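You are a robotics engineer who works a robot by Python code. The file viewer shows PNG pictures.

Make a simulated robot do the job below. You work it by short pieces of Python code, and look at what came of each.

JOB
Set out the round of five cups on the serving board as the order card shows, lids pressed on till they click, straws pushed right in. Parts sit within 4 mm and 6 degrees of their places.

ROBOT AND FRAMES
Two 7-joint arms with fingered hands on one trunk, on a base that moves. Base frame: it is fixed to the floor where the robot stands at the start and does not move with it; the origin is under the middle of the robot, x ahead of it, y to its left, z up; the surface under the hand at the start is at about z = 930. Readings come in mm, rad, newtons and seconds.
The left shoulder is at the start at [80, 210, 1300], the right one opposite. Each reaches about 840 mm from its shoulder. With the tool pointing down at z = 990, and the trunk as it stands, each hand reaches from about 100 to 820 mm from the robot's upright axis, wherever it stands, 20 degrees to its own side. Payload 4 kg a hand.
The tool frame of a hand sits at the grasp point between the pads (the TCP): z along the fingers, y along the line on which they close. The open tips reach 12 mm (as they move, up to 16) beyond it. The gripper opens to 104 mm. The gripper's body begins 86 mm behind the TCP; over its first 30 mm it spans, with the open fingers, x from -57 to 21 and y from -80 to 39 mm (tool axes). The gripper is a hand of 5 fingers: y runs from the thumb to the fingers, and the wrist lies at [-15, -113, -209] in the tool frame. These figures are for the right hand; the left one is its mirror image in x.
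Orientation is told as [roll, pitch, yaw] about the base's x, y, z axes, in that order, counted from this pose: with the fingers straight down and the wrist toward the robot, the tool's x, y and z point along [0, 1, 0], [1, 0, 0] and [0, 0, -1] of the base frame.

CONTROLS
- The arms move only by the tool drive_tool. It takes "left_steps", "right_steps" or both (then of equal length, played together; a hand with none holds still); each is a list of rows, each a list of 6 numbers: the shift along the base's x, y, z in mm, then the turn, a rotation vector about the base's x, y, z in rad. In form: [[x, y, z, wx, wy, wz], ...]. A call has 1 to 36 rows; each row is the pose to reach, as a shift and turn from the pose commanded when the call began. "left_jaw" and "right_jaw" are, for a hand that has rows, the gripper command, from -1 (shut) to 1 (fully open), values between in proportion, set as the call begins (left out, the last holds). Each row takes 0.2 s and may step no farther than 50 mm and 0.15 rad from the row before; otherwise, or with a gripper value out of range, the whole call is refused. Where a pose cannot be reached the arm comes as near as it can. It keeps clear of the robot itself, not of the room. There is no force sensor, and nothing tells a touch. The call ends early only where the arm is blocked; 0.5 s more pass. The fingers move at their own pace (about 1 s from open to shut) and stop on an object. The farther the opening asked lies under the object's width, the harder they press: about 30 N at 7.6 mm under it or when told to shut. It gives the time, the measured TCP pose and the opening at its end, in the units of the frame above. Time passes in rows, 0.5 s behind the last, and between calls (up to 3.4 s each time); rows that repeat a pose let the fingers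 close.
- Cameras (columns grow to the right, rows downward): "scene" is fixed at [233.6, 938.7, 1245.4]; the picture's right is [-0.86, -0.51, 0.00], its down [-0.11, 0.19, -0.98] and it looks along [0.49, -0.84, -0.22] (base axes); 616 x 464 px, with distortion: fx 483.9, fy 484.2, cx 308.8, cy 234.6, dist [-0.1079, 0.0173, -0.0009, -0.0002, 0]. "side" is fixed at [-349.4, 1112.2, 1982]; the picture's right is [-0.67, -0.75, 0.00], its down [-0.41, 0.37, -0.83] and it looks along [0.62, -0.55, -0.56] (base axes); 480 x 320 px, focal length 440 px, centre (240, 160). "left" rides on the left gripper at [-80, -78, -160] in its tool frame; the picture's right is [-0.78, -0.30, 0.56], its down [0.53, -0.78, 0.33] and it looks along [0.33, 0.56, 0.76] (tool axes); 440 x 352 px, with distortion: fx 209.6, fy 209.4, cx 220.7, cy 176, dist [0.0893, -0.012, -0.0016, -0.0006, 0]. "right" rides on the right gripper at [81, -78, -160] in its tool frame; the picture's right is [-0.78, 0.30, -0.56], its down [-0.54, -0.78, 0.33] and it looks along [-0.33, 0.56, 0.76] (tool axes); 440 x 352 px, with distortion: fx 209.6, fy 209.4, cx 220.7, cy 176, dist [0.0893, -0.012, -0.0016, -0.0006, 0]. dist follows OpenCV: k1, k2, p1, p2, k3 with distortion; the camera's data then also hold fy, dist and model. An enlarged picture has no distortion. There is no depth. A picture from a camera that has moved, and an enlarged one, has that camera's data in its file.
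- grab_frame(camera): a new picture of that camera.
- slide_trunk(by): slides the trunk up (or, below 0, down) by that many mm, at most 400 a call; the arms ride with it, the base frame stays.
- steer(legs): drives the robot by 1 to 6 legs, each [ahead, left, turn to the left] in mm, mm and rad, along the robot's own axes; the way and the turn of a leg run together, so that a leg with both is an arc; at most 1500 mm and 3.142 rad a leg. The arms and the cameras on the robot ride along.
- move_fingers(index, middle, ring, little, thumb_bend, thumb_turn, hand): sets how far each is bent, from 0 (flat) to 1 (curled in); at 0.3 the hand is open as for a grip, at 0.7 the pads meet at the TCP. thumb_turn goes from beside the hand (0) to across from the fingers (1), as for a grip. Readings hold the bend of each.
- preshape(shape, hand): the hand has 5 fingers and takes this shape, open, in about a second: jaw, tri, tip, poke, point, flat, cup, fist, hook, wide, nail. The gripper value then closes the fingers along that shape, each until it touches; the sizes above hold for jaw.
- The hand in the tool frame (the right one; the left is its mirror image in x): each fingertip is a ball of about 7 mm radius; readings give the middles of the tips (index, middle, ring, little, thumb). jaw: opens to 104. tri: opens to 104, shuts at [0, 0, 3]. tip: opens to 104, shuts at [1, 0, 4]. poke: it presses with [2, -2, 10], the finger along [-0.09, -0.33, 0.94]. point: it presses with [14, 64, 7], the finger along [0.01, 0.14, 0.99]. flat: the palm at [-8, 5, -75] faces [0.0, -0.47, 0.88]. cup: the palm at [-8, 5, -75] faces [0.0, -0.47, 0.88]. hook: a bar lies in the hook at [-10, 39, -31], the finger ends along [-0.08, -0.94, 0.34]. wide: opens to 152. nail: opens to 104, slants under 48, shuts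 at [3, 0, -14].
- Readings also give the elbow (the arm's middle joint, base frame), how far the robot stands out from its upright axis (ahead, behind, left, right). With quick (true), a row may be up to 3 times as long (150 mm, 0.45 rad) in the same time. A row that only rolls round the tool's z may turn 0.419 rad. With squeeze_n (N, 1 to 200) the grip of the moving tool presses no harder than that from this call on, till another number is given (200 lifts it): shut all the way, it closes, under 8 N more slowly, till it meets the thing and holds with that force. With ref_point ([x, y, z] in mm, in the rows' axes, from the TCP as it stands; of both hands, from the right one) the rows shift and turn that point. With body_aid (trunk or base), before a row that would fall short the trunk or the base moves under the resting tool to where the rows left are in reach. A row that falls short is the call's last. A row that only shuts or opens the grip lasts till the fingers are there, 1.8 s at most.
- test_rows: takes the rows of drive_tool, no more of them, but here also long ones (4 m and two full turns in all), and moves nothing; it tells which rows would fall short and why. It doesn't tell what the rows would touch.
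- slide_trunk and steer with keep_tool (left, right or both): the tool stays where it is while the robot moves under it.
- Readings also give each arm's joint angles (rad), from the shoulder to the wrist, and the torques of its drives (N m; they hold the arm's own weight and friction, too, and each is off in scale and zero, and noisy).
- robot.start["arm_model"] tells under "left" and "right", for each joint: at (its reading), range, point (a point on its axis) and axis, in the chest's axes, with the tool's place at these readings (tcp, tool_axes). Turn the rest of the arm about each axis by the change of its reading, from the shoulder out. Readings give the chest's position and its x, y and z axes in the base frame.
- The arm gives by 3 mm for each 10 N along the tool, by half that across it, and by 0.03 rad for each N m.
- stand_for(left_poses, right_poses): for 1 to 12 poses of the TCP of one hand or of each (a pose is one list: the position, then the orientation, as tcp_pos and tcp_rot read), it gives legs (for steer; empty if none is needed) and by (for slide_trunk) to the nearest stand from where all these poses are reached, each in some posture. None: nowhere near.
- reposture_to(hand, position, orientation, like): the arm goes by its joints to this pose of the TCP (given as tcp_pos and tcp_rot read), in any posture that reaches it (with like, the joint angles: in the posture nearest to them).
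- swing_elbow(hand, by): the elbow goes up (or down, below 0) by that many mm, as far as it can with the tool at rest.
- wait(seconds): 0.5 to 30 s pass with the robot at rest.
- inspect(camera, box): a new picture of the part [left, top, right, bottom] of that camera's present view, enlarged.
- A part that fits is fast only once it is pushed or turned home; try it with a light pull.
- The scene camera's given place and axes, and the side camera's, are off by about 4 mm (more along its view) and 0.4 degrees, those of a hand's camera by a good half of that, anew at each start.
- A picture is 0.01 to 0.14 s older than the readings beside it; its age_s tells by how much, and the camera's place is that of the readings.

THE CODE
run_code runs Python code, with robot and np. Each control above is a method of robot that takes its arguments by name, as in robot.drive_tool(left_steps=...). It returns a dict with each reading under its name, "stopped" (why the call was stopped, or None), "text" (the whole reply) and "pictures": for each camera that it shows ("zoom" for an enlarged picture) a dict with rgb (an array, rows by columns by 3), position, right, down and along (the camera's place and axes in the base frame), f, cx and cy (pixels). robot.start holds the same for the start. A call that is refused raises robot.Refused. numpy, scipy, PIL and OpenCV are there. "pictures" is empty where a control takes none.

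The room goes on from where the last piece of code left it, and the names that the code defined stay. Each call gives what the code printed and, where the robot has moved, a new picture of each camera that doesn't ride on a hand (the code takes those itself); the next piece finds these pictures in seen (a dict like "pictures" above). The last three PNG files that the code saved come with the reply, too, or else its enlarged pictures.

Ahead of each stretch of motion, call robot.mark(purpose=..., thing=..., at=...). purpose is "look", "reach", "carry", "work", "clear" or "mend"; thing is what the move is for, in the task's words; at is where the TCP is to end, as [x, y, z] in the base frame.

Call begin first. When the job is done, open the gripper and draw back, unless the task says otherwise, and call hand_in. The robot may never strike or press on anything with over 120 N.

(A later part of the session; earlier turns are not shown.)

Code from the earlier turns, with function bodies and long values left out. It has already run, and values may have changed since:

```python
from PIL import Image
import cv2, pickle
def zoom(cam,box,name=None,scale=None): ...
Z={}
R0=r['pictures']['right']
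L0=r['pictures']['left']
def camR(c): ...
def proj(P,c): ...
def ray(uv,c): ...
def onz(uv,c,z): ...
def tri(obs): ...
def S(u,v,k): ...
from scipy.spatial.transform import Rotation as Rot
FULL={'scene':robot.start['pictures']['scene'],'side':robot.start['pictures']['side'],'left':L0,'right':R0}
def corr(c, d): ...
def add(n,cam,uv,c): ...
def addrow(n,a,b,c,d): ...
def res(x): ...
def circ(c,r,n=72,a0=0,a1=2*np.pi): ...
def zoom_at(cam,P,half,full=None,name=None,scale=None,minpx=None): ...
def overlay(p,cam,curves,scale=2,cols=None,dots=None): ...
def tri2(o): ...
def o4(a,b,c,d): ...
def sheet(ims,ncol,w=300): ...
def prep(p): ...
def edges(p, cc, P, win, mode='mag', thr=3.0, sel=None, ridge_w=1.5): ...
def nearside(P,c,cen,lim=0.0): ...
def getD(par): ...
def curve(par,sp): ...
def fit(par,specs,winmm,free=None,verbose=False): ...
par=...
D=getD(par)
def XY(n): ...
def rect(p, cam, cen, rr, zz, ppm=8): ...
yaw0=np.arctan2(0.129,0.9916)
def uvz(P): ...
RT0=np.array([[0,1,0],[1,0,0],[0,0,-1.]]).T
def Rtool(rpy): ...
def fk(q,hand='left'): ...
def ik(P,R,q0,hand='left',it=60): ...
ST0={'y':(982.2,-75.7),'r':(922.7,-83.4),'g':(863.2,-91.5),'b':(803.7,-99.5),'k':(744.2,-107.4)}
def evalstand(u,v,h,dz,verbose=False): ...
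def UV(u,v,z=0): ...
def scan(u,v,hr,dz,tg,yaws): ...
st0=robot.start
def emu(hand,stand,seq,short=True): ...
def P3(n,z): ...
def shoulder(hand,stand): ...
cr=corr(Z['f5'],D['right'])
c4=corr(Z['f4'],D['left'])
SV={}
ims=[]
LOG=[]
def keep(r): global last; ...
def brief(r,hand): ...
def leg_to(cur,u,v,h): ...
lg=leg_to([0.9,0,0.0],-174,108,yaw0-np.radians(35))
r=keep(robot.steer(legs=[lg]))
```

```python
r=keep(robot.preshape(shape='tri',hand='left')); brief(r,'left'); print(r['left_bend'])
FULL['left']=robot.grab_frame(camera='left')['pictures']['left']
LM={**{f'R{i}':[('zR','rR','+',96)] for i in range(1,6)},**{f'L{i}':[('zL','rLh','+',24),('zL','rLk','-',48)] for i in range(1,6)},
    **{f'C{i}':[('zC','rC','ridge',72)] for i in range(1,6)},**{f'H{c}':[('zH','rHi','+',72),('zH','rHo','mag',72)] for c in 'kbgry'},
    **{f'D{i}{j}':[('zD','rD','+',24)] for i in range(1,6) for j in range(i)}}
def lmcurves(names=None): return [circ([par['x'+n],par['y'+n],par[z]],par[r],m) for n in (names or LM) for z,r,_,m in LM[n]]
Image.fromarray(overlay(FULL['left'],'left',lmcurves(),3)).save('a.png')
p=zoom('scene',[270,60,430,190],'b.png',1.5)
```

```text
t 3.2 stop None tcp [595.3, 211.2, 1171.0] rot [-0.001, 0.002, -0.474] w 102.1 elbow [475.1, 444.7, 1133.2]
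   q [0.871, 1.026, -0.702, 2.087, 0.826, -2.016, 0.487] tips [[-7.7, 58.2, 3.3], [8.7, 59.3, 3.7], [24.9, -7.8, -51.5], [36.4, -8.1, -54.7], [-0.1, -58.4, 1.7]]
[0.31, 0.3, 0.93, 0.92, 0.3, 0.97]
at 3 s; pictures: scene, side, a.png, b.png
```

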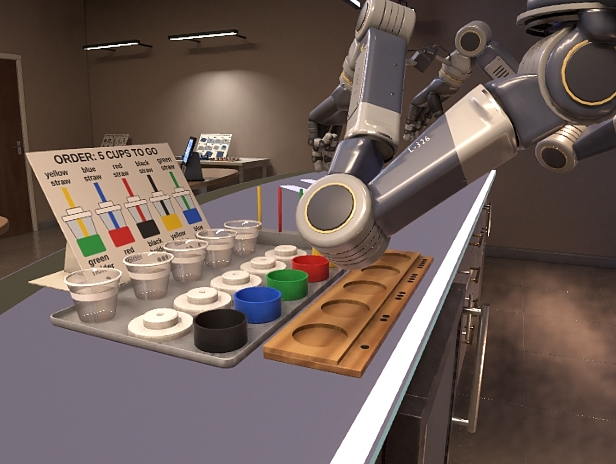

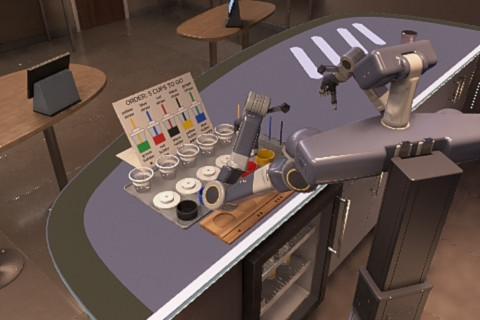

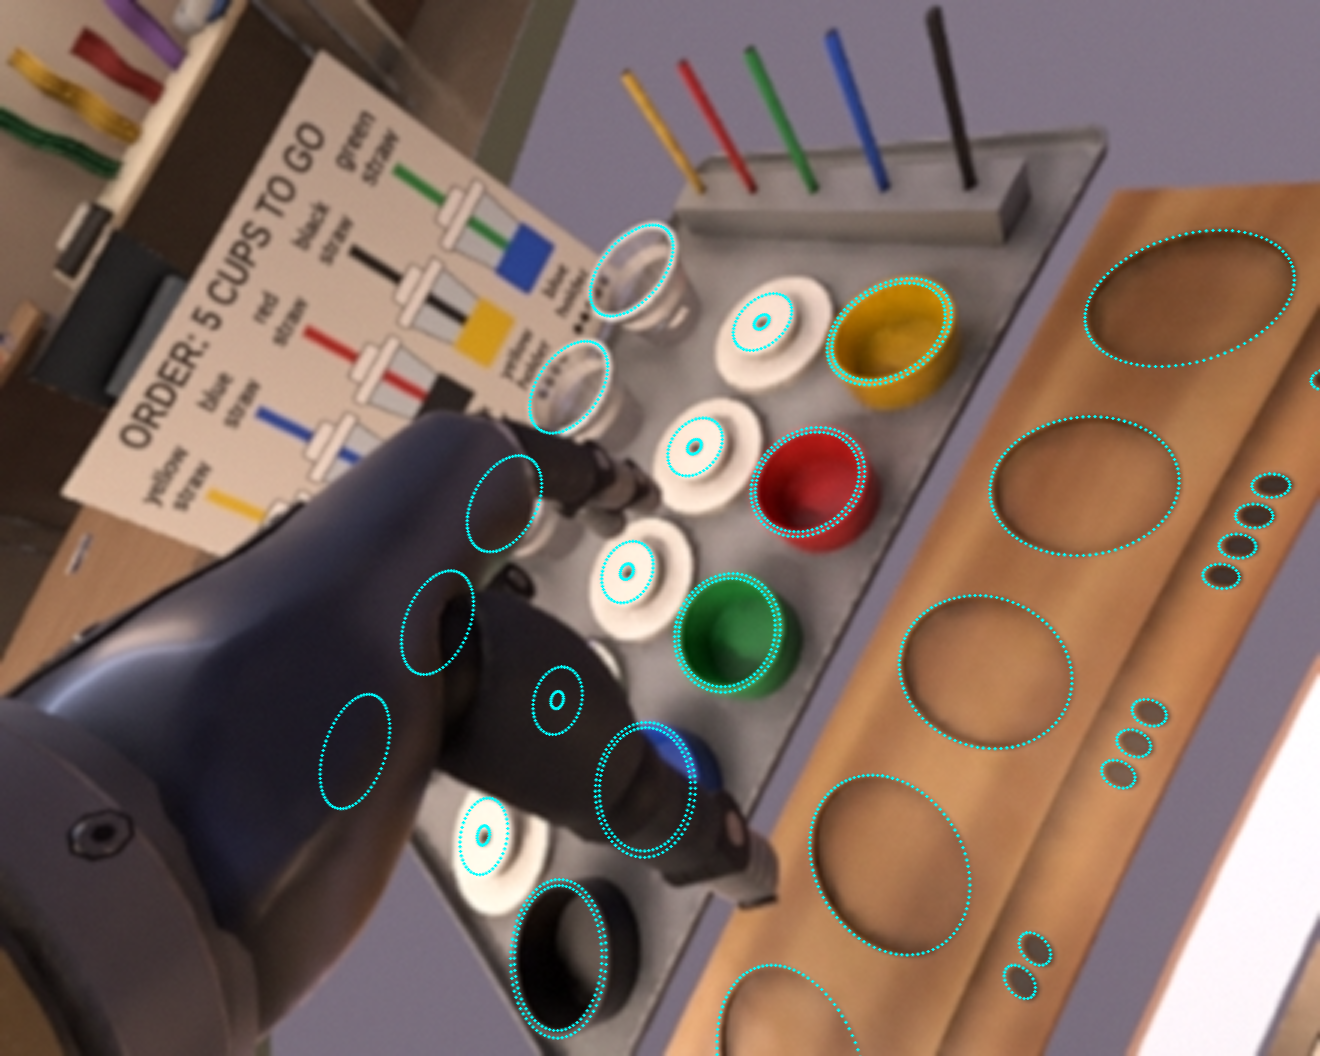

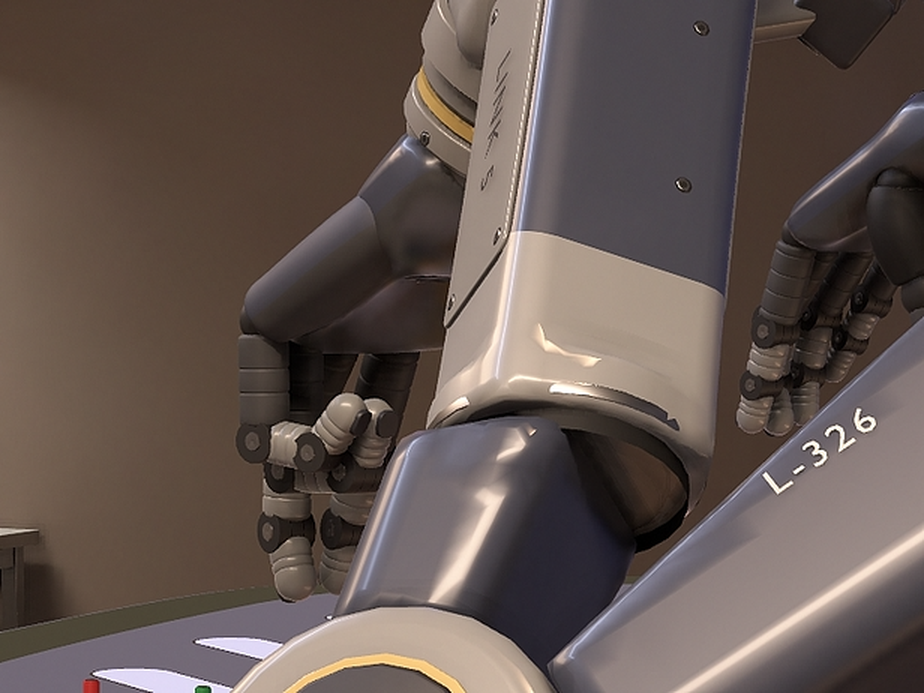

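```python
HMASK=np.array([(0,700),(200,540),(400,400),(500,395),(680,470),(690,560),(640,600),(640,690),(790,830),(790,920),(660,900),(430,800),(390,930),(260,1056),(0,1056)])/3.
def inhand(P,cam):
    c=FULL[cam]; uv=proj(P,corr(c,D[cam]))
    if cam=='right': uv=np.stack([441-uv[:,0],uv[:,1]],1)
    return np.array([cv2.pointPolygonTest(HMASK.astype('f4'),(float(a),float(b)),False)>0 for a,b in uv])
def visible(P,cam):
    c=FULL[cam]; cc=corr(c,D[cam]); q=(P-cc['position'])@camR(cc).T; uv=proj(P,cc); H,W=c['rgb'].shape[:2]
    ok=(q[:,2]>30)&(np.abs(q[:,0]/q[:,2])<1.1)&(np.abs(q[:,1]/q[:,2])<0.9)&(uv[:,0]>2)&(uv[:,0]<W-2)&(uv[:,1]>2)&(uv[:,1]<H-2)
    return ok&~inhand(P,cam) if cam in('left','right') else ok
def grab(cam):
    FULL[cam]=robot.grab_frame(camera=cam)['pictures'][cam]; return FULL[cam]
def zoom_pts(cam,P,pad=1.15):
    c=FULL[cam]; uv=proj(P,corr(c,D[cam])); H,W=c['rgb'].shape[:2]
    lo=np.clip(uv.min(0),0,[W,H]); hi=np.clip(uv.max(0),0,[W,H]); m=(lo+hi)/2; hh=max((hi-lo)[1]/2*pad+2,((hi-lo)[0]/2*pad+2)*H/W,H/12); hh=min(hh,H/2); hw=hh*W/H
    u=np.clip(m[0],hw,W-hw); v=np.clip(m[1],hh,H-hh)
    return zoom(cam,[int(round(u-hw)),int(round(v-hh)),int(round(u+hw)),int(round(v+hh))])
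CAL=[]
def gn(f,x,it=4,c=1.0,npri=0,eps=1e-3):
    x=np.array(x,float)
    for k in range(it):
        r=f(x); J=np.stack([(f(x+eps*e)-r)/eps for e in np.eye(len(x))],1); w=1/(1+(r/c)**2); w[:npri]=1
        x=x-np.linalg.solve(J.T@(J*w[:,None])+1e-6*np.eye(len(x)),J.T@(w*r))
    return x,f(x)
def locate(cam,names,store=True,verbose=True):
    grab(cam); items=[]
    groups=[[n for n in LM if n.startswith(g)] for g in names]
    for g in groups:
        P=np.vstack(lmcurves(g)); vis=visible(P,cam)
        if vis.mean()<0.3: continue
        p=zoom_pts(cam,P[vis],1.2)
        for n in g:
            for z,rr,mode,m in LM[n]:
                C=circ([par['x'+n],par['y'+n],par[z]],par[rr],m); sel=visible(C,cam)
                if rr=='rLk': sel&=nearside(C,p,C.mean(0),0.2)
                items.append((p,C,sel,mode,n))
    sg=np.array([1,1,1,.004,.004,.004]); x=np.zeros(6)
    for w in [3,2,1.3,0.9]:
        ms=[]
        for p,C,sel,mode,n in items:
            cc=corr(p,D[cam]+x*sg); ppm=p['f']/((C.mean(0)-cc['position'])@camR(cc)[2])
            i,M,N=edges(p,cc,C,max(w*ppm,1.5),mode,2.0,sel,ridge_w=ppm)
            if len(i): ms.append((p,C[i],M,N,ppm))
        f=lambda x: np.concatenate([x/2]+[np.sum((proj(C,corr(p,D[cam]+x*sg))-M)*N,1)/ppm/0.3 for p,C,M,N,ppm in ms])
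        x,r=gn(f,x,3,max(1,w),6)
    d=D[cam]+x*sg; cc=corr(FULL[cam],d)
    if verbose: print('locate',cam,sorted({i[4][:2] for i in items}),'n',len(r),'med %.2f'%(np.median(np.abs(r[6:]))*0.3),'d',d[:3],np.degrees(d[3:]))
    if store: CAL.append(dict(cam=cam,nom={k:FULL[cam][k] for k in('position','right','down','along')},d=d,items=items,read=last if 'last' in globals() else None))
    return d
CAL.append(dict(cam='left',nom={k:L0[k] for k in('position','right','down','along')},d=D['left'].copy(),read=robot.start))
CAL.append(dict(cam='right',nom={k:R0[k] for k in('position','right','down','along')},d=D['right'].copy(),read=robot.start))
d=locate('left',['R2','R3','R4','R5','D2','D3','Hy','Hr','Hg','Hk','L1','L3','L5'])
d=locate('right',['R2','R3','R4','R5','D3','D4','D5','Hy','Hr','Hg','L4','L5'])
print(D)
for cam in ['left','right']:
    print(cam,FULL[cam]['position'],last[cam+'_tcp_pos'],Rtool(last[cam+'_tcp_rot']).T@(FULL[cam]['position']-last[cam+'_tcp_pos']), CAL[-1]['items'][0][0]['position'])
```

```text
locate left ['D2', 'D3', 'Hg', 'Hk', 'Hr', 'Hy', 'L1', 'L5', 'R2', 'R3', 'R4', 'R5'] n 1152 med 0.04 d [-0.61 -1.31  2.29] [ 0.02  0.15 -0.11]
locate right ['D5', 'Hy', 'L5', 'R5'] n 354 med 0.04 d [-0.73 -0.23 -3.84] [-0.1   0.09 -0.11]
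{'scene': array([-1.74,  2.3 , -1.69, -0.  ,  0.  , -0.  ]), 'side': array([ 0.84,  0.09,  1.95, -0.  ,  0.  , -0.  ]), 'left': array([ 0.63, -1.05,  1.34,  0.  ,  0.  , -0.  ]), 'right': array([ 0.11,  0.22, -4.66, -0.  ,  0.  , -0.  ])}
left [ 489.1  174.3 1330.8] [595.3, 211.2, 1171.0] [ -81.47  -77.97 -159.56] [ 546.   -74.1 1375.2]
right [ 546.   -74.1 1375.2] [576.6, -182.1, 1215.5] [  82.04  -76.6  -159.71] [ 546.   -74.1 1375.2]
at 3 s; pictures: 195_zoom.png, 196_zoom.png, 197_zoom.png
```

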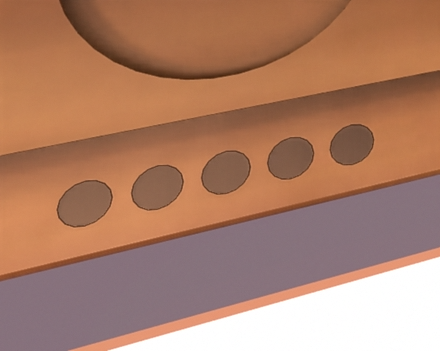

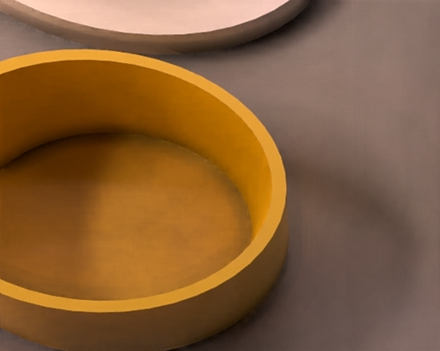

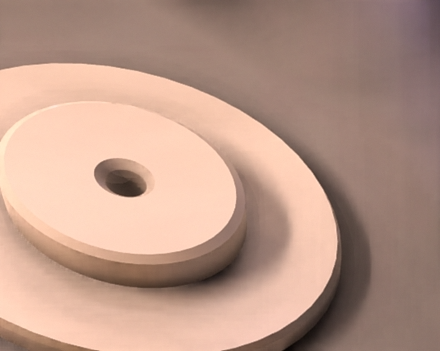

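```python
def nominal_mount(hand):
    ps=[];Rs=[]
    for c in CAL:
        if c['cam']==hand:
            Rt=Rtool(c['read'][hand+'_tcp_rot']); ps.append(Rt.T@(c['nom']['position']-np.array(c['read'][hand+'_tcp_pos']))); Rs.append(Rt.T@camR(c['nom']).T)
    return np.mean(ps,0),Rot.from_matrix(np.array(Rs)).mean().as_matrix()
MOUNT={}
def set_mount(hand,d):
    p,R=nominal_mount(hand); c=corr(dict(position=p,right=R[:,0],down=R[:,1],along=R[:,2]),d); MOUNT[hand]=(c['position'],camR(c).T)
for hnd in ['left','right']:
    D[hnd]=np.mean([c['d'] for c in CAL if c['cam']==hnd],0); set_mount(hnd,D[hnd]); print(hnd,nominal_mount(hnd)[0],MOUNT[hnd][0])
def tcp_map(hand,d=None):
    cc=corr(FULL[hand],D[hand] if d is None else d); Rt=camR(cc).T@MOUNT[hand][1].T
    return cc['position']-Rt@MOUNT[hand][0],Rt
def rpy(R): return Rot.from_matrix(R@RT0.T).as_euler('xyz')
CMD={}
def sync(hand):
    CMD[hand]=(np.array(last[hand+'_tcp_pos'],float),Rtool(last[hand+'_tcp_rot']))
def make_path(p0,wps,rad=40,vmax=42,acc=14,vend=None,nmin=1):
    P=[np.array(p0,float)]+[np.array(w,float) for w in wps]; pts=[P[0]]
    for i in range(1,len(P)-1):
        a,b=P[i]-P[i-1],P[i+1]-P[i]; la,lb=np.linalg.norm(a),np.linalg.norm(b)
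        ra=rad[i-1] if np.iterable(rad) else rad
        r1=min(ra,la*(0.9 if i==1 else 0.5)); r2=min(ra,lb*(0.9 if i==len(P)-2 else 0.5))
        s,e=P[i]-a/la*r1,P[i]+b/lb*r2
        pts+=[(1-t)**2*s+2*t*(1-t)*P[i]+t*t*e for t in np.linspace(0,1,15)]
    pts.append(P[-1]); pts=np.array(pts); s=np.r_[0,np.cumsum(np.linalg.norm(np.diff(pts,axis=0),axis=1))]; L=s[-1]
    if L<1e-6: return np.repeat(P[-1][None],nmin,0),np.linspace(0,1,nmin+1)[1:]
    ss=np.linspace(0,L,600); mid=(ss[1:]+ss[:-1])/2
    v=np.minimum(vmax,np.minimum(np.sqrt(2*acc*mid),np.sqrt(2*(acc if vend is None else vend)*(L-mid))))
    t=np.r_[0,np.cumsum(np.diff(ss)/v)]; n=max(nmin,int(np.ceil(t[-1]))); sr=np.interp(np.linspace(0,t[-1],n+1)[1:],t,ss)
    return np.stack([np.interp(sr,s,pts[:,k]) for k in range(3)],1),sr/L
def plan(hand,wps,R=None,rspan=(0,1),hold=0,pre=0,**kw):
    p0,R0_=CMD[hand]; rv=np.zeros(3) if R is None else Rot.from_matrix(R@R0_.T).as_rotvec()
    for nmin in range(kw.pop('nmin',1),37):
        pts,f=make_path(p0,wps,nmin=nmin,**kw); g=np.clip((f-rspan[0])/(rspan[1]-rspan[0]),0,1)
        if np.max(np.diff(np.r_[0,g]))*np.linalg.norm(rv)<0.14: break
    rows=[[0.]*6]*pre+[[float(a) for a in np.r_[p-p0,rv*x]] for p,x in zip(pts,g)]
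    return rows+[rows[-1]]*hold
def run(hand,rows,jaw=None,sq=None,quiet=False):
    kw={hand+'_steps':rows}
    if jaw is not None: kw[hand+'_jaw']=float(jaw)
    if sq is not None: kw['squeeze_n']=sq
    r=keep(robot.drive_tool(**kw)); p0,R0_=CMD[hand]
    CMD[hand]=(p0+rows[-1][:3],Rot.from_rotvec(rows[-1][3:]).as_matrix()@R0_)
    if not quiet:
        print('t',r['time'],'rows',len(rows),'stop',r['stopped'],'tcp',r[hand+'_tcp_pos'],'err',np.array(r[hand+'_tcp_pos'])-CMD[hand][0],'rot',r[hand+'_tcp_rot'],'w',r[hand+'_gripper_width'],'elbow uvz',uvz(np.array(r[hand+'_elbow'])).round())
    if r['stopped'] or 'short' in r['text']: print(r['text']); raise RuntimeError('stopped')
    return r
def go(hand,wps,R=None,jaw=None,sq=None,**kw): return run(hand,plan(hand,wps,R,**kw),jaw,sq)
def Ry(deg): return Rtool([0,0,yaw0+np.radians(deg)])
def jw(w): return w/52-1
CMD['left']=tcp_map('left',CAL[-2]['d']); print(CMD['left'][0],rpy(CMD['left'][1]))
rows=plan('left',[P3('Hg',1060),P3('Hg',1000)],Ry(-20),rspan=(0,0.8))
print(np.array(rows)); print(robot.test_rows(left_steps=rows)['text'])
robot.mark(purpose='reach',thing='green holder',at=[701,223,964])
r=run('left',rows); print(r['left_joint angles'])
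d=locate('left',['R2','R3','R4','D3','Hy','Hr','Hg','L3','L4','L5'])
p,R=tcp_map('left',d); print('map tcp',p,rpy(R),'cmd',CMD['left'][0],rpy(CMD['left'][1]))
Image.fromarray(overlay(corr(FULL['left'],d),None,lmcurves(),3)).save('a.png')
```

```text
left [ -80.9   -77.83 -159.92] [ -80.94  -75.91 -158.93]
right [  81.66  -76.42 -159.97] [  83.32  -78.87 -163.04]
[ 595.82  211.07 1170.78] [-0.    0.   -0.47]
[[   5.3     0.62   -5.57   -0.     -0.      0.01]
 [  19.85    2.31  -20.86   -0.     -0.      0.04]
 [  43.68    5.07  -45.89   -0.     -0.      0.1 ]
 [  72.02    8.37  -75.67   -0.     -0.      0.16]
 [  96.39   11.2  -108.54   -0.     -0.      0.22]
 [ 105.06   12.21 -141.9    -0.     -0.      0.25]
 [ 105.44   12.25 -163.07   -0.     -0.      0.25]
 [ 105.44   12.25 -170.78   -0.     -0.      0.25]]
every row is in reach
left fingertips at the last pose, as now bent (base frame): [[755.0, 203.0, 998.0], [759.0, 220.0, 997.0], [697.0, 250.0, 1052.0], [699.0, 261.0, 1056.0], [642.0, 237.0, 999.0]]
t 5.8 rows 8 stop None tcp [699.8, 224.5, 1000.6] err [-1.46  1.18  0.6 ] rot [0.004, 0.0, -0.222] w 102.1 elbow uvz [-393.  456. 1067.]
[1.037, 0.721, -1.08, 1.742, 0.393, -1.445, 0.466]
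locate left ['Hg', 'Hr', 'Hy', 'L4', 'L5', 'R3'] n 434 med 0.04 d [ 1.29 -0.84  2.98] [ 0.16  0.14 -0.15]
map tcp [ 699.11  224.26 1000.02] [ 0.   -0.   -0.22] cmd [ 701.26  223.32 1000.  ] [ 0.    0.   -0.22]
at 6 s; pictures: scene, side, a.png
```

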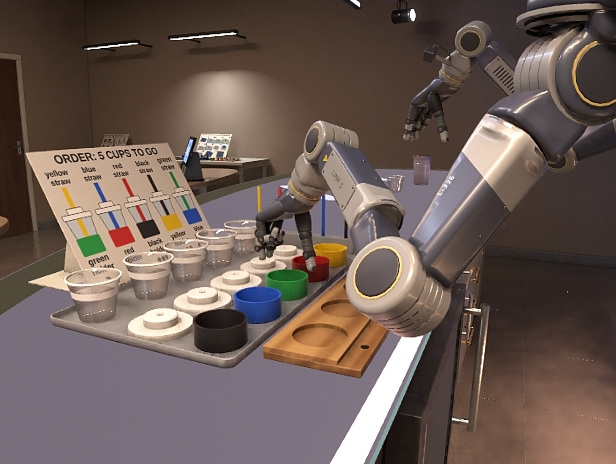

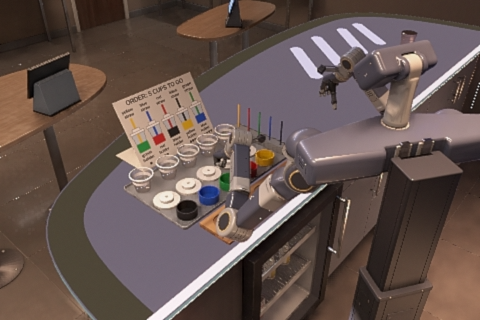

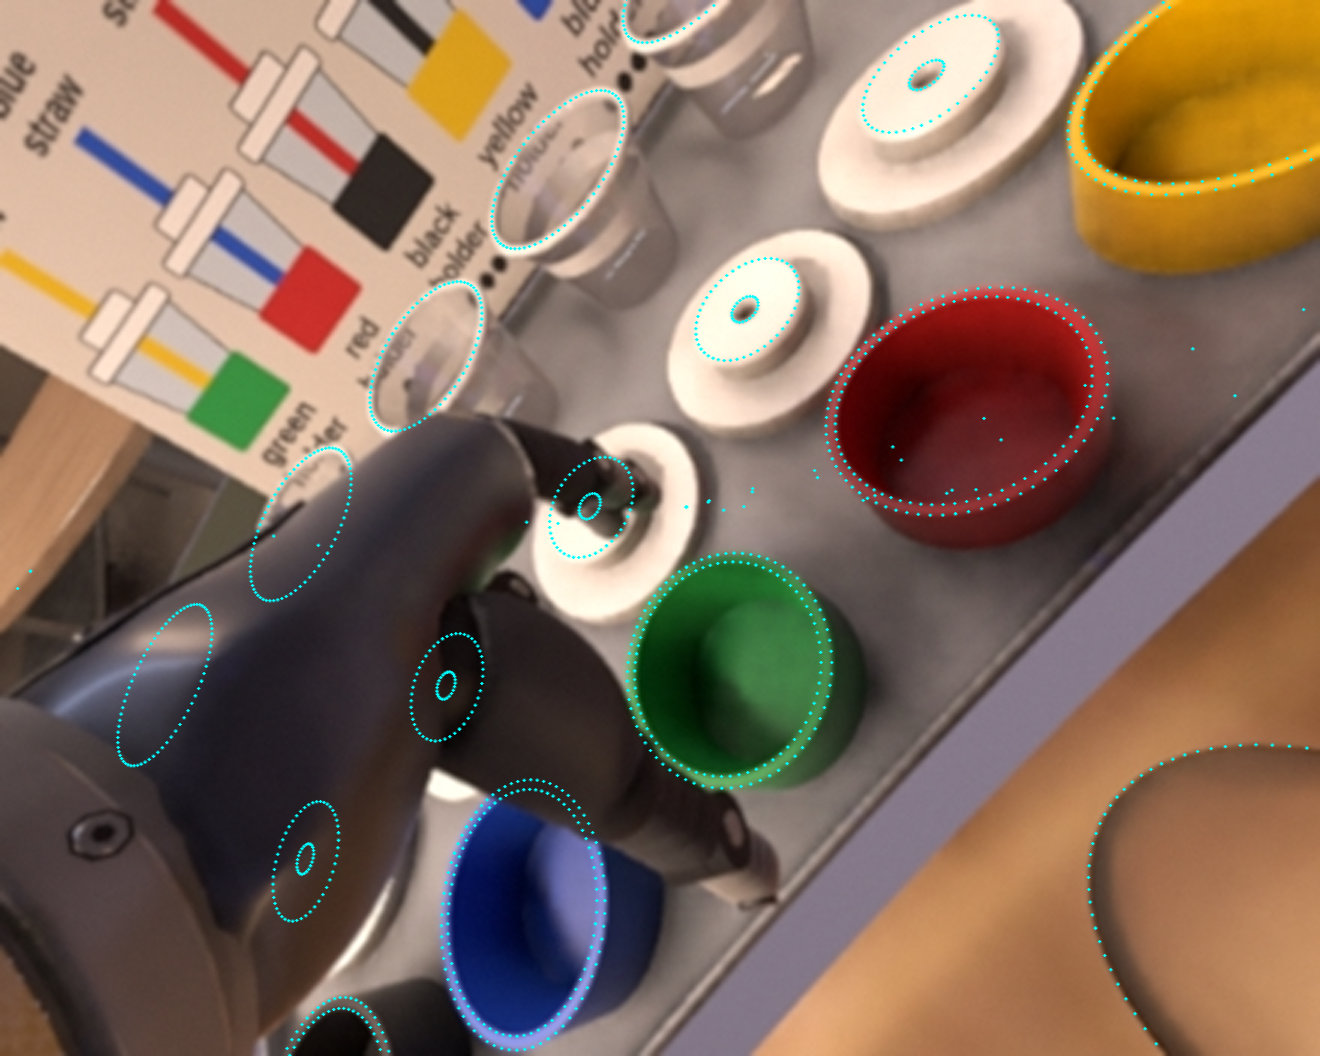

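```python
np.set_printoptions(precision=3)
def resync(hand,d):
    p,R=tcp_map(hand,d); print('  map tcp',p.round(2),'rpy deg',np.degrees(rpy(R)).round(2),'off cmd',(p-CMD[hand][0]).round(2),np.degrees(Rot.from_matrix(R@CMD[hand][1].T).as_rotvec()).round(2)); CMD[hand]=(p,R)
resync('left',d)
go('left',[P3('Hg',963.5)],Ry(-20),acc=10,rspan=(0,0.6))
d0=locate('left',['R3','Hy','Hr','L4','L5','Hg']); p,R=tcp_map('left',d0); print(p,np.degrees(rpy(R)))
r=run('left',[[0.]*6],jaw=-1,sq=12); print(r['left_fingertips'],r['left_bend'])
d=locate('left',['R3','Hy','Hr','L4','L5','Hb']); p,R=tcp_map('left',d); print(p,np.degrees(rpy(R)))
def objfit(views,model,c0,R0_=np.eye(3),wins=(3,2,1.3,0.9),tiltsig=0.1,verbose=True):
    # views: list of (picture with corrected pose, selfun); model: list of (dz,r,mode,n,side)
    x=np.zeros(5)
    def pts(x,dz,r,n): return c0+x[:3]+circ([0,0,dz],r,n)@(Rot.from_rotvec([x[3]*.01,x[4]*.01,0]).as_matrix()@R0_).T
    for w in wins:
        ms=[]
        for p,cam in views:
            for dz,r,mode,n,side in model:
                C=pts(x,dz,r,n); sel=np.ones(n,bool) if cam is None else visible(C,cam)
                if side=='near': sel&=nearside(C,p,C.mean(0),0.35)
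                if side=='far': sel&=~nearside(C,p,C.mean(0),-0.2)
                ppm=p['f']/((C.mean(0)-p['position'])@camR(p)[2]); i,M,N=edges(p,p,C,max(w*ppm,1.5),mode,2.0,sel,ridge_w=ppm)
                if len(i): ms.append((p,dz,r,n,i,M,N,ppm))
        f=lambda x: np.concatenate([x[3:]*.01/tiltsig]+[np.sum((proj(pts(x,dz,r,n)[i],p)-M)*N,1)/ppm/0.3 for p,dz,r,n,i,M,N,ppm in ms])
        x,res_=gn(f,x,3,max(1,w),2)
    Ro=Rot.from_rotvec([x[3]*.01,x[4]*.01,0]).as_matrix()@R0_; c=c0+x[:3]
    if verbose: print('  obj',c.round(2),'axis',Ro[:,2].round(4),'tilt %.2f'%np.degrees(np.arccos(min(1,Ro[2,2]))),'n',len(res_),'med %.2f'%(np.median(np.abs(res_))*0.3))
    return c,Ro,[pts(x,dz,r,n) for dz,r,mode,n,side in model]
MH=[(0,par['rHi'],'+',72,None),(0,par['rHo'],'mag',72,None)]
def hview(cam,d,c,rad,dzs=(0,)):
    return corr(zoom_pts(cam,np.vstack([circ(np.array(c)+[0,0,z],rad,24) for z in dzs]),1.1),d)
v=hview('left',d,P3('Hg',par['zH']),42,(0,-36))
c,Ro,cv_=objfit([(v,'left')],MH,P3('Hg',par['zH']))
print('moved',c-P3('Hg',par['zH']),'in tool',R.T@(c-p))
Image.fromarray(overlay(v,None,cv_,2.5)).save('a.png')
```

```text
map tcp [ 699.11  224.26 1000.02] rpy deg [  0.2   -0.06 -12.8 ] off cmd [-2.15  0.94  0.02] [ 0.18 -0.1  -0.21]
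t 7.0 rows 4 stop None tcp [699.7, 221.7, 963.8] err [-1.563 -1.616  0.3  ] rot [-0.005, 0.006, -0.216] w 102.1 elbow uvz [-395.  442. 1054.]
locate left ['Hg', 'Hr', 'Hy', 'L4', 'L5', 'R3'] n 319 med 0.04 d [-0.102 -0.787  3.33 ] [ 0.08   0.24  -0.133]
[700.886 221.457 963.353] [ -0.133   0.305 -12.296]
t 8.5 rows 1 stop None tcp [699.6, 221.6, 964.0] err [-1.663 -1.716  0.5  ] rot [-0.003, 0.005, -0.214] w 71.7 elbow uvz [-395.  442. 1054.]
[[-8.9, 43.1, 3.7], [9.0, 43.7, 4.7], [24.8, -7.5, -55.9], [36.0, -7.8, -62.4], [0.0, -43.6, 2.2]] [0.43, 0.42, 0.96, 0.96, 0.42, 0.99]
locate left ['Hb', 'Hr', 'Hy', 'L4', 'L5', 'R3'] n 324 med 0.04 d [-0.134 -0.773  3.3  ] [ 0.071  0.23  -0.127]
[700.773 221.404 963.659] [ -0.167   0.292 -12.282]
  obj [701.94 223.34 969.03] axis [-0.005 -0.004  1.   ] tilt 0.37 n 46 med 0.04
moved [0.674 0.028 0.429] in tool [ 2.127  0.697 -5.38 ]
at 9 s; pictures: scene, side, a.png
```

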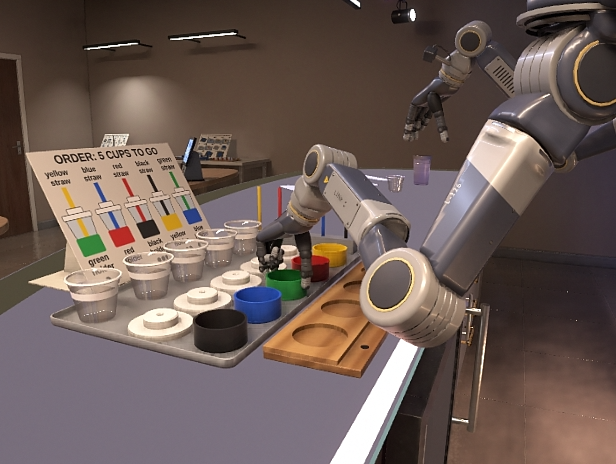

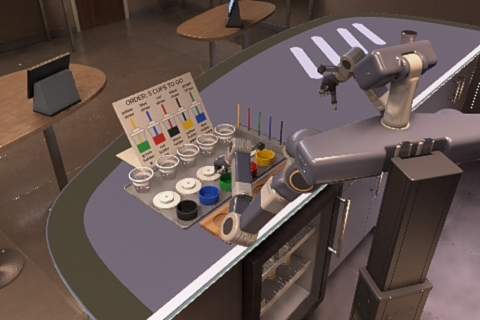

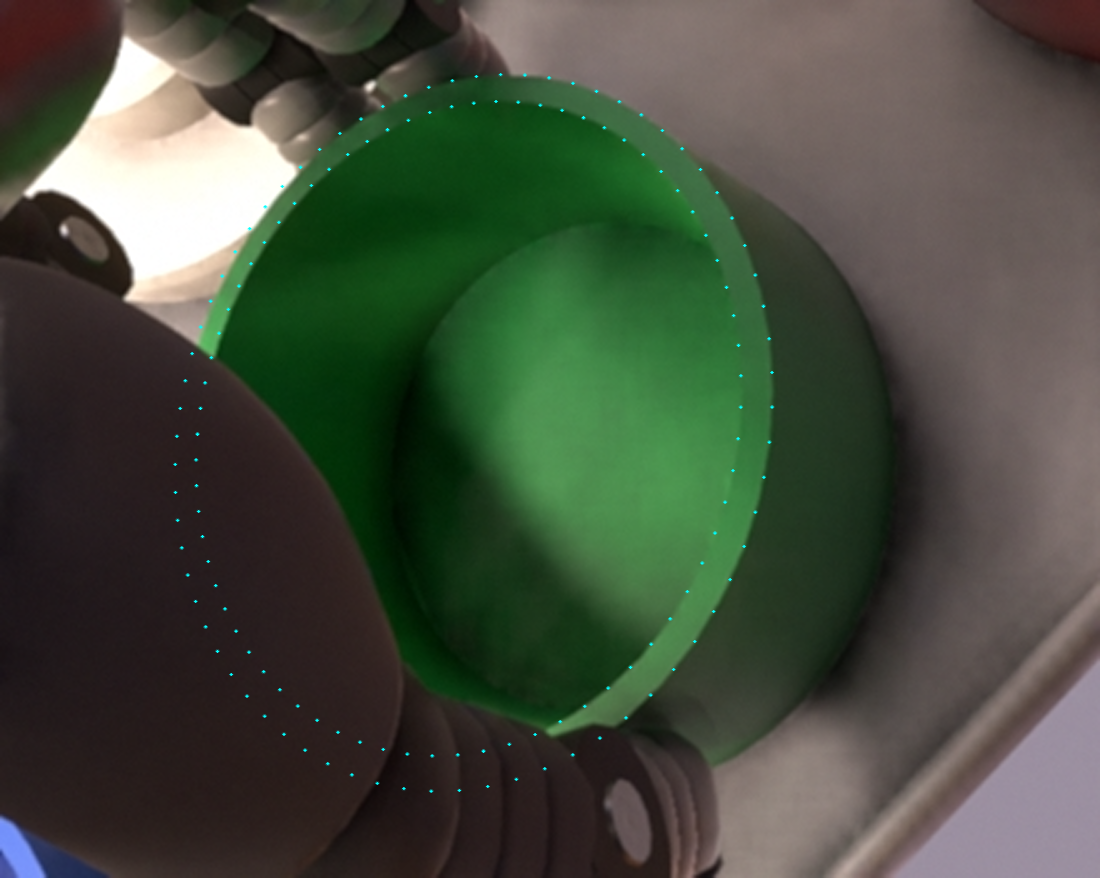

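```python
def held(hand,c,Ro,d):
    p,R=tcp_map(hand,d); G[hand]=(R.T@(c-p),R.T@Ro[:,2]); print('  in tool',G[hand][0].round(2),'axis',G[hand][1].round(4))
G={}
held('left',c,np.eye(3),d)
def tcp_for(hand,target,yawdeg,level=True):
    R=Ry(yawdeg); a=R@G[hand][1]
    if level: R=Rot.from_rotvec(np.cross(a,[0,0,1])).as_matrix()@R
    return np.array(target,float)-R@G[hand][0],R
resync('left',d)
zHb=par['zH']+8.0   # rim height of a holder seated in the board
pt,Rt=tcp_for('left',P3('R1',zHb+12),-15)
p0=CMD['left'][0]
rows=plan('left',[[p0[0],p0[1],1018],[pt[0],pt[1],1018],pt],Rt,rspan=(0.15,0.8),rad=[30,25],vend=7)
print(robot.test_rows(left_steps=rows)['text'].split('\n')[0])
robot.mark(purpose='carry',thing='green holder',at=[float(a) for a in (pt-[0,0,12]).round()])
r=run('left',rows); print(r['left_joint angles'])
grab('left')
Image.fromarray(overlay(FULL['left'],'left',lmcurves(['R1','R2','R3','D10','D20','D21','Hb','Hk','Hr','L2','L3','L4']),3)).save('a.png')
```

```text
in tool [ 2.13  0.7  -5.38] axis [-0.003 -0.005 -1.   ]
  map tcp [700.77 221.4  963.66] rpy deg [ -0.17   0.29 -12.28] off cmd [-0.49 -1.91  0.16] [-0.1   0.32  0.31]
every row is in reach
t 11.4 rows 12 stop None tcp [543.8, 378.1, 984.9] err [0.049 2.248 1.67 ] rot [-0.003, 0.001, -0.134] w 69.1 elbow uvz [-276.  264. 1002.]
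[1.731, -0.073, -0.84, 2.253, 0.279, -1.642, -0.466]
at 11 s; pictures: scene, side, a.png
```

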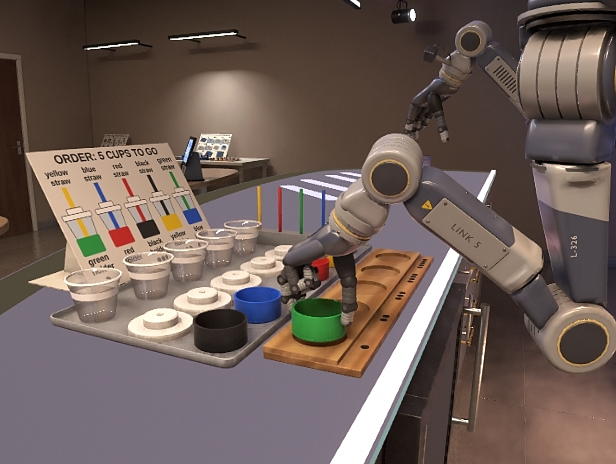

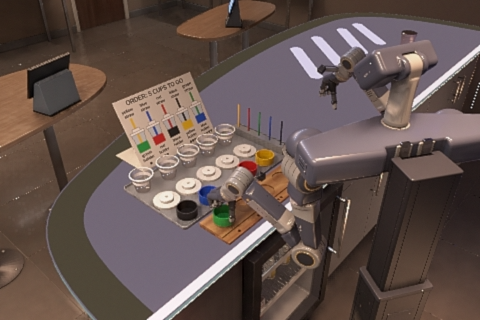

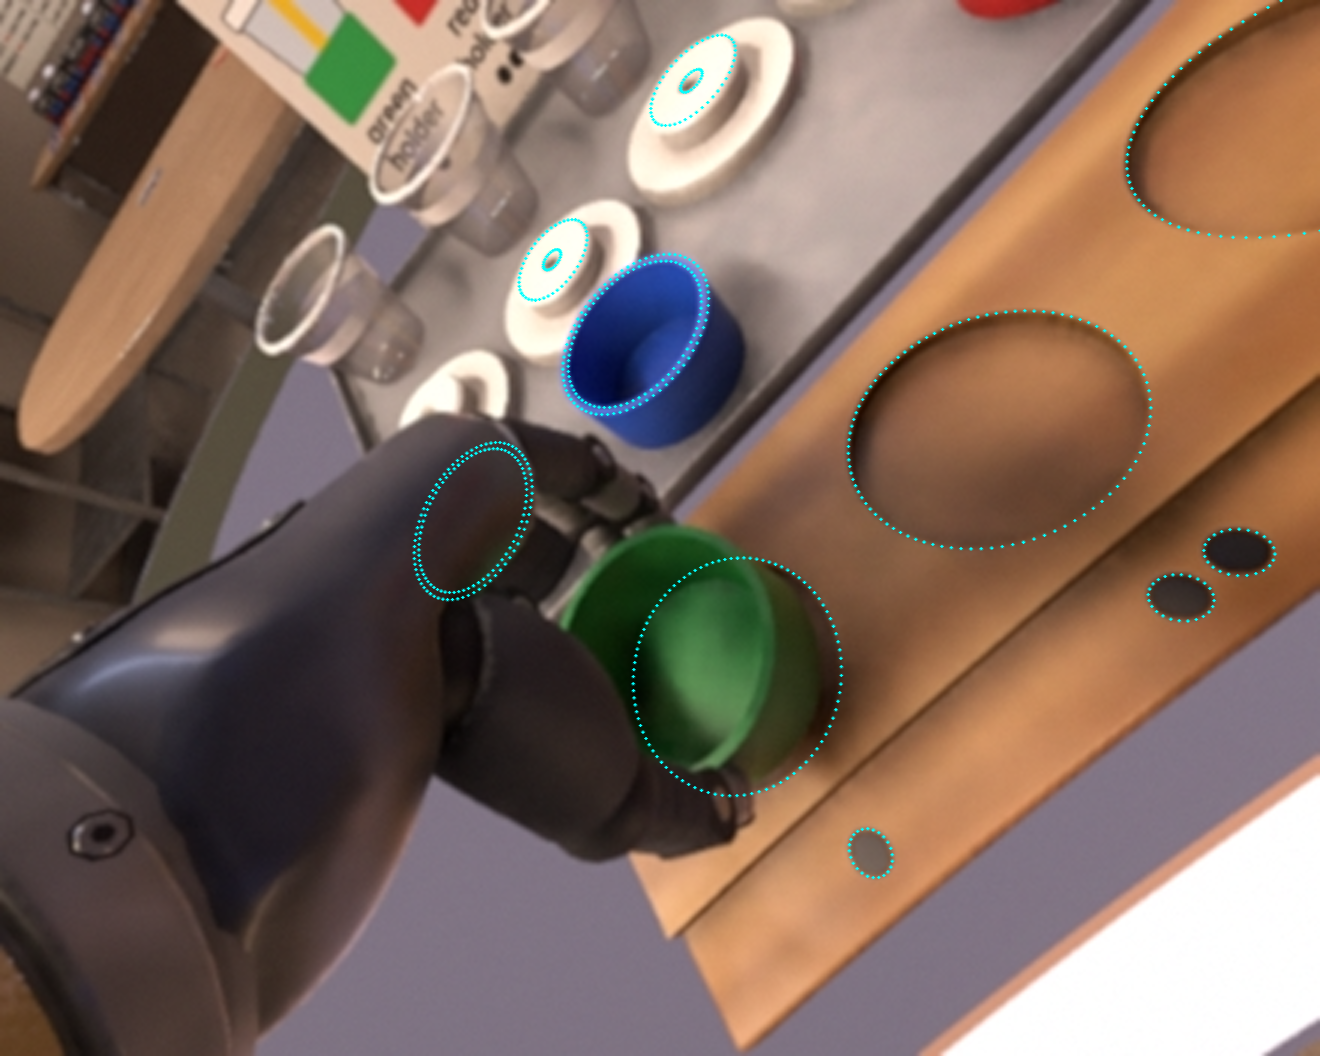

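```python
HMASK_OPEN=HMASK.copy()
HMASK_GRIP=np.array([(0,700),(200,540),(400,405),(500,405),(620,435),(675,500),(600,540),(560,590),(600,640),(645,740),(690,765),(755,765),(760,840),(600,870),(440,780),(390,930),(260,1056),(0,1056)])/3.
HMASK=HMASK_GRIP
print(last['left_fingertips'],last['left_bend'])
d=locate('left',['R2','R3','D1','D2','Hb','L2','L3']); p,R=tcp_map('left',d)
c0=p+R@G['left'][0]
v=hview('left',d,c0,42,(0,-36)); grab('scene'); vs=hview('scene',D['scene'],c0,45,(0,-45))
MH2=MH+[(-35.3,par['rHo']-0.3,'mag',72,'near')]
print('pred',c0)
c1,Ro1,cv1=objfit([(v,'left')],MH,c0,wins=(3,3,2,1.3,0.9))
c2,Ro2,cv2_=objfit([(vs,None)],MH,c1,Ro1)
c,Ro,cv_=objfit([(v,'left'),(vs,None)],MH2,c1,Ro1,wins=(1.3,0.9))
print('bottom centre - R1',c-36*Ro[:,2]-P3('R1',par['zR']))
Image.fromarray(overlay(v,None,cv_,2.5)).save('a.png');Image.fromarray(overlay(vs,None,cv_+lmcurves(['R1']),2)).save('b.png')
```

```text
[[-8.3, 41.4, 4.1], [9.5, 44.7, 3.4], [24.6, -4.1, -66.2], [36.9, -5.4, -71.7], [0.3, -42.0, 2.1]] [0.43, 0.42, 1.0, 1.0, 0.44, 0.99]
locate left ['D1', 'D2', 'Hb', 'L2', 'L3', 'R2', 'R3'] n 437 med 0.04 d [ 0.08  -0.74   1.941] [ 0.131  0.19  -0.093]
pred [544.143 379.898 990.054]
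  obj [545.05 380.28 989.91] axis [-0.007 -0.005  1.   ] tilt 0.47 n 77 med 0.03
  obj [546.38 378.19 988.91] axis [-0.006 -0.006  1.   ] tilt 0.50 n 131 med 0.04
  obj [545.1  380.26 989.86] axis [-0.006 -0.007  1.   ] tilt 0.53 n 256 med 0.05
bottom centre - R1 [0.546 2.649 6.332]
at 11 s; pictures: a.png, b.png
```

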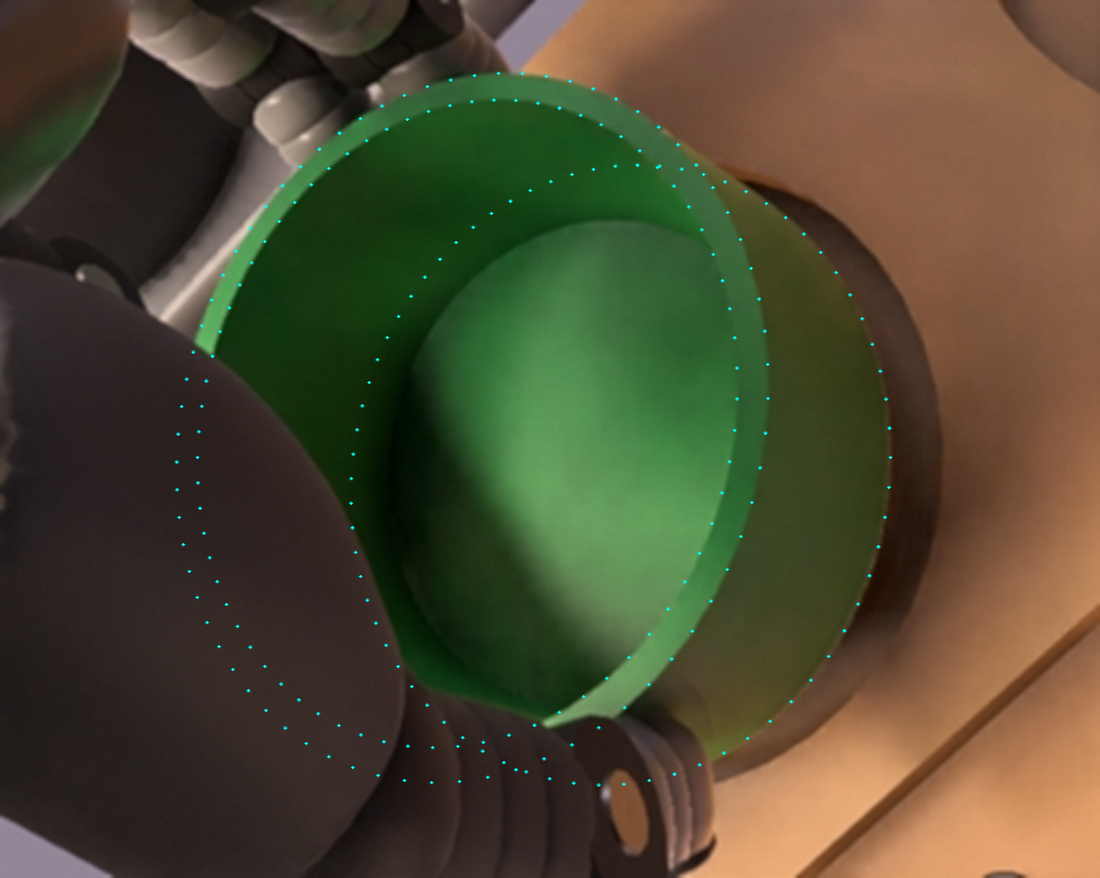

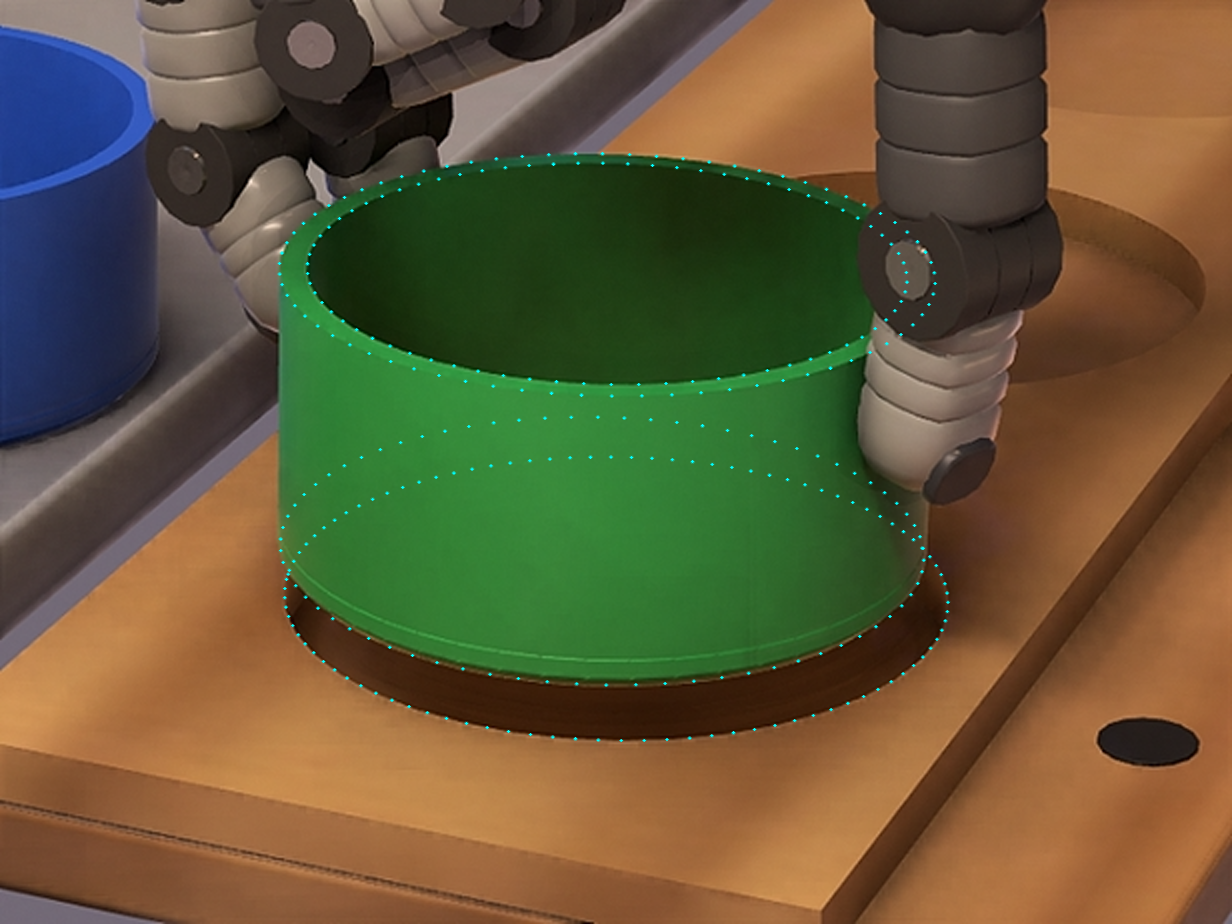

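```python
def shift(hand,dp,n=2,rv=(0,0,0),jaw=None,sq=None,hold=0):
    f=np.linspace(0,1,n+1)[1:]; rows=[[float(a) for a in np.r_[np.array(dp)*x,np.array(rv)*x]] for x in f]
    return run(hand,rows+[rows[-1]]*hold,jaw,sq)
def see_held(hand,names,model,rad,dzs,scene=True,save=False,wins=(3,2,1.3,0.9),extra=[],tiltsig=0.1):
    d=locate(hand,names); p,R=tcp_map(hand,d); c0=p+R@G[hand][0]; a=R@G[hand][1]
    Ro0=Rot.from_rotvec(np.cross([0,0,1],a)).as_matrix()
    v=hview(hand,d,c0,rad,dzs); vw=[(v,hand)]
    c,Ro,cv_=objfit(vw,model,c0,Ro0,wins=wins,verbose=not scene,tiltsig=tiltsig)
    if scene:
        grab('scene'); vs=hview('scene',D['scene'],c0,rad+3,dzs); c,Ro,cv_=objfit(vw+[(vs,None)],model,c,Ro,wins=(1.3,0.9),tiltsig=tiltsig)
    if save:
        ims=[overlay(v,None,cv_+extra,2)]+([overlay(vs,None,cv_+extra,1.5)] if scene else [])
        h=max(i.shape[0] for i in ims); Image.fromarray(np.hstack([np.pad(i,((0,h-i.shape[0]),(0,0),(0,0))) for i in ims])).save(save if isinstance(save,str) else 'a.png')
    held(hand,c,Ro,d); return d,c,Ro
held('left',c,Ro,d); resync('left',d)
e=c-36*Ro[:,2]-P3('R1',par['zR'])
shift('left',[-e[0],-e[1],1.5-e[2]],2)
d,c,Ro=see_held('left',['R2','D1','D2','Hb','L3'],MH2,42,(0,-36),wins=(2,1.3,0.9))
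resync('left',d); e=c-36*Ro[:,2]-P3('R1',par['zR']); print('err',e)
```

```text
in tool [ 2.62  1.59 -5.19] axis [-0.01  -0.005 -1.   ]
  map tcp [543.16 377.87 984.68] rpy deg [-0.14  0.02 -7.74] off cmd [-0.59  2.02  1.45] [-0.01 -0.28 -0.15]
t 12.0 rows 2 stop None tcp [543.6, 374.5, 979.0] err [ 0.983 -0.723 -0.846] rot [-0.003, 0.001, -0.134] w 69.1 elbow uvz [-266.  258. 1003.]
locate left ['D1', 'D2', 'Hb', 'L3', 'R2'] n 355 med 0.04 d [ 0.685 -0.912  2.46 ] [ 0.102  0.094 -0.168]
  obj [545.35 376.44 984.78] axis [-0.005 -0.008  1.   ] tilt 0.56 n 256 med 0.05
  in tool [ 2.63  1.61 -5.23] axis [-0.01  -0.005 -1.   ]
  map tcp [543.4  374.04 979.56] rpy deg [-0.08  0.03 -7.72] off cmd [ 0.78 -1.18 -0.29] [0.06 0.01 0.02]
err [ 0.794 -1.151  1.248]
at 12 s; pictures: scene, side, 247_zoom.png, 248_zoom.png, 250_zoom.png
```

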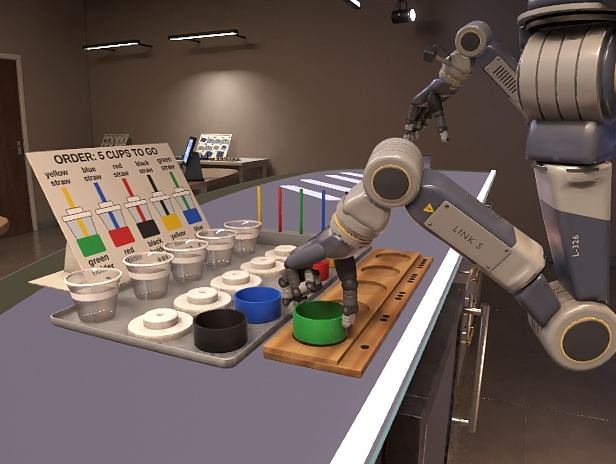

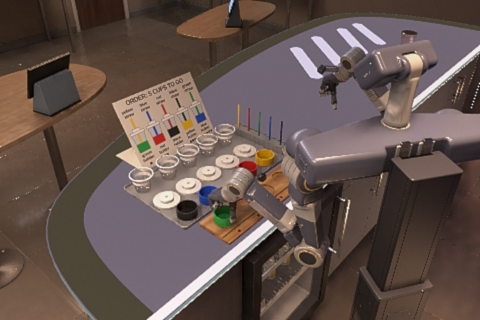

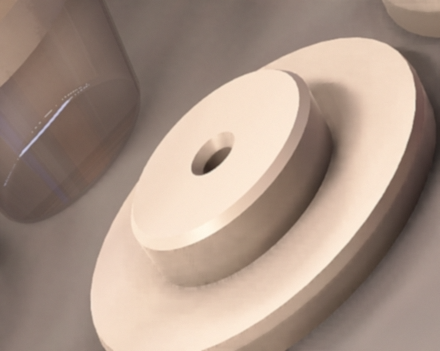

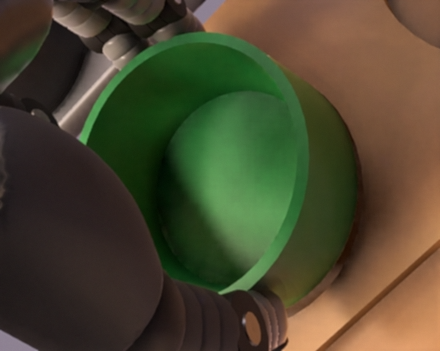

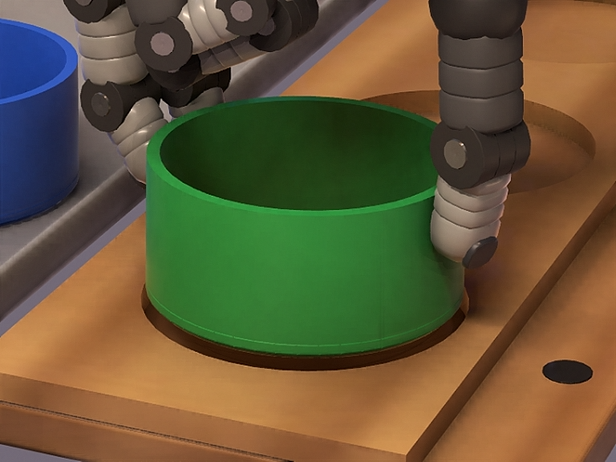

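```python
def lower(hand,e,depth,k=0.8,n=3,first=0.5):
    rows=[[-k*e[0],-k*e[1],-first,0,0,0]]+[[-k*e[0],-k*e[1],-first-(depth-first)*x,0,0,0] for x in np.linspace(0,1,n+1)[1:]]
    return run(hand,[[float(a) for a in r] for r in rows])
lower('left',e,e[2]+7.0+0.5)
d,c,Ro=see_held('left',['R2','D1','D2','Hb','L3'],MH,42,(0,-36),wins=(2,1.3,0.9),save=True)
resync('left',d); print('err',c-P3('R1',zHb))
```

```text
t 13.1 rows 4 stop None tcp [543.6, 374.3, 971.8] err [ 0.835 -0.659  0.989] rot [-0.001, 0.001, -0.134] w 69.0 elbow uvz [-262.  252. 1005.]
locate left ['D1', 'D2', 'Hb', 'L3', 'R2'] n 356 med 0.04 d [ 1.272 -0.706  2.692] [ 0.039  0.131 -0.11 ]
  obj [544.92 376.79 976.57] axis [-0.001  0.     1.   ] tilt 0.06 n 206 med 0.03
  in tool [ 2.93  1.73 -5.55] axis [-0.001 -0.    -1.   ]
  map tcp [542.81 374.11 971.02] rpy deg [-0.05 -0.03 -7.68] off cmd [ 0.05 -0.85  0.21] [ 0.02 -0.07  0.04]
err [ 0.164 -1.089 -0.033]
at 13 s; pictures: scene, side, a.png
```

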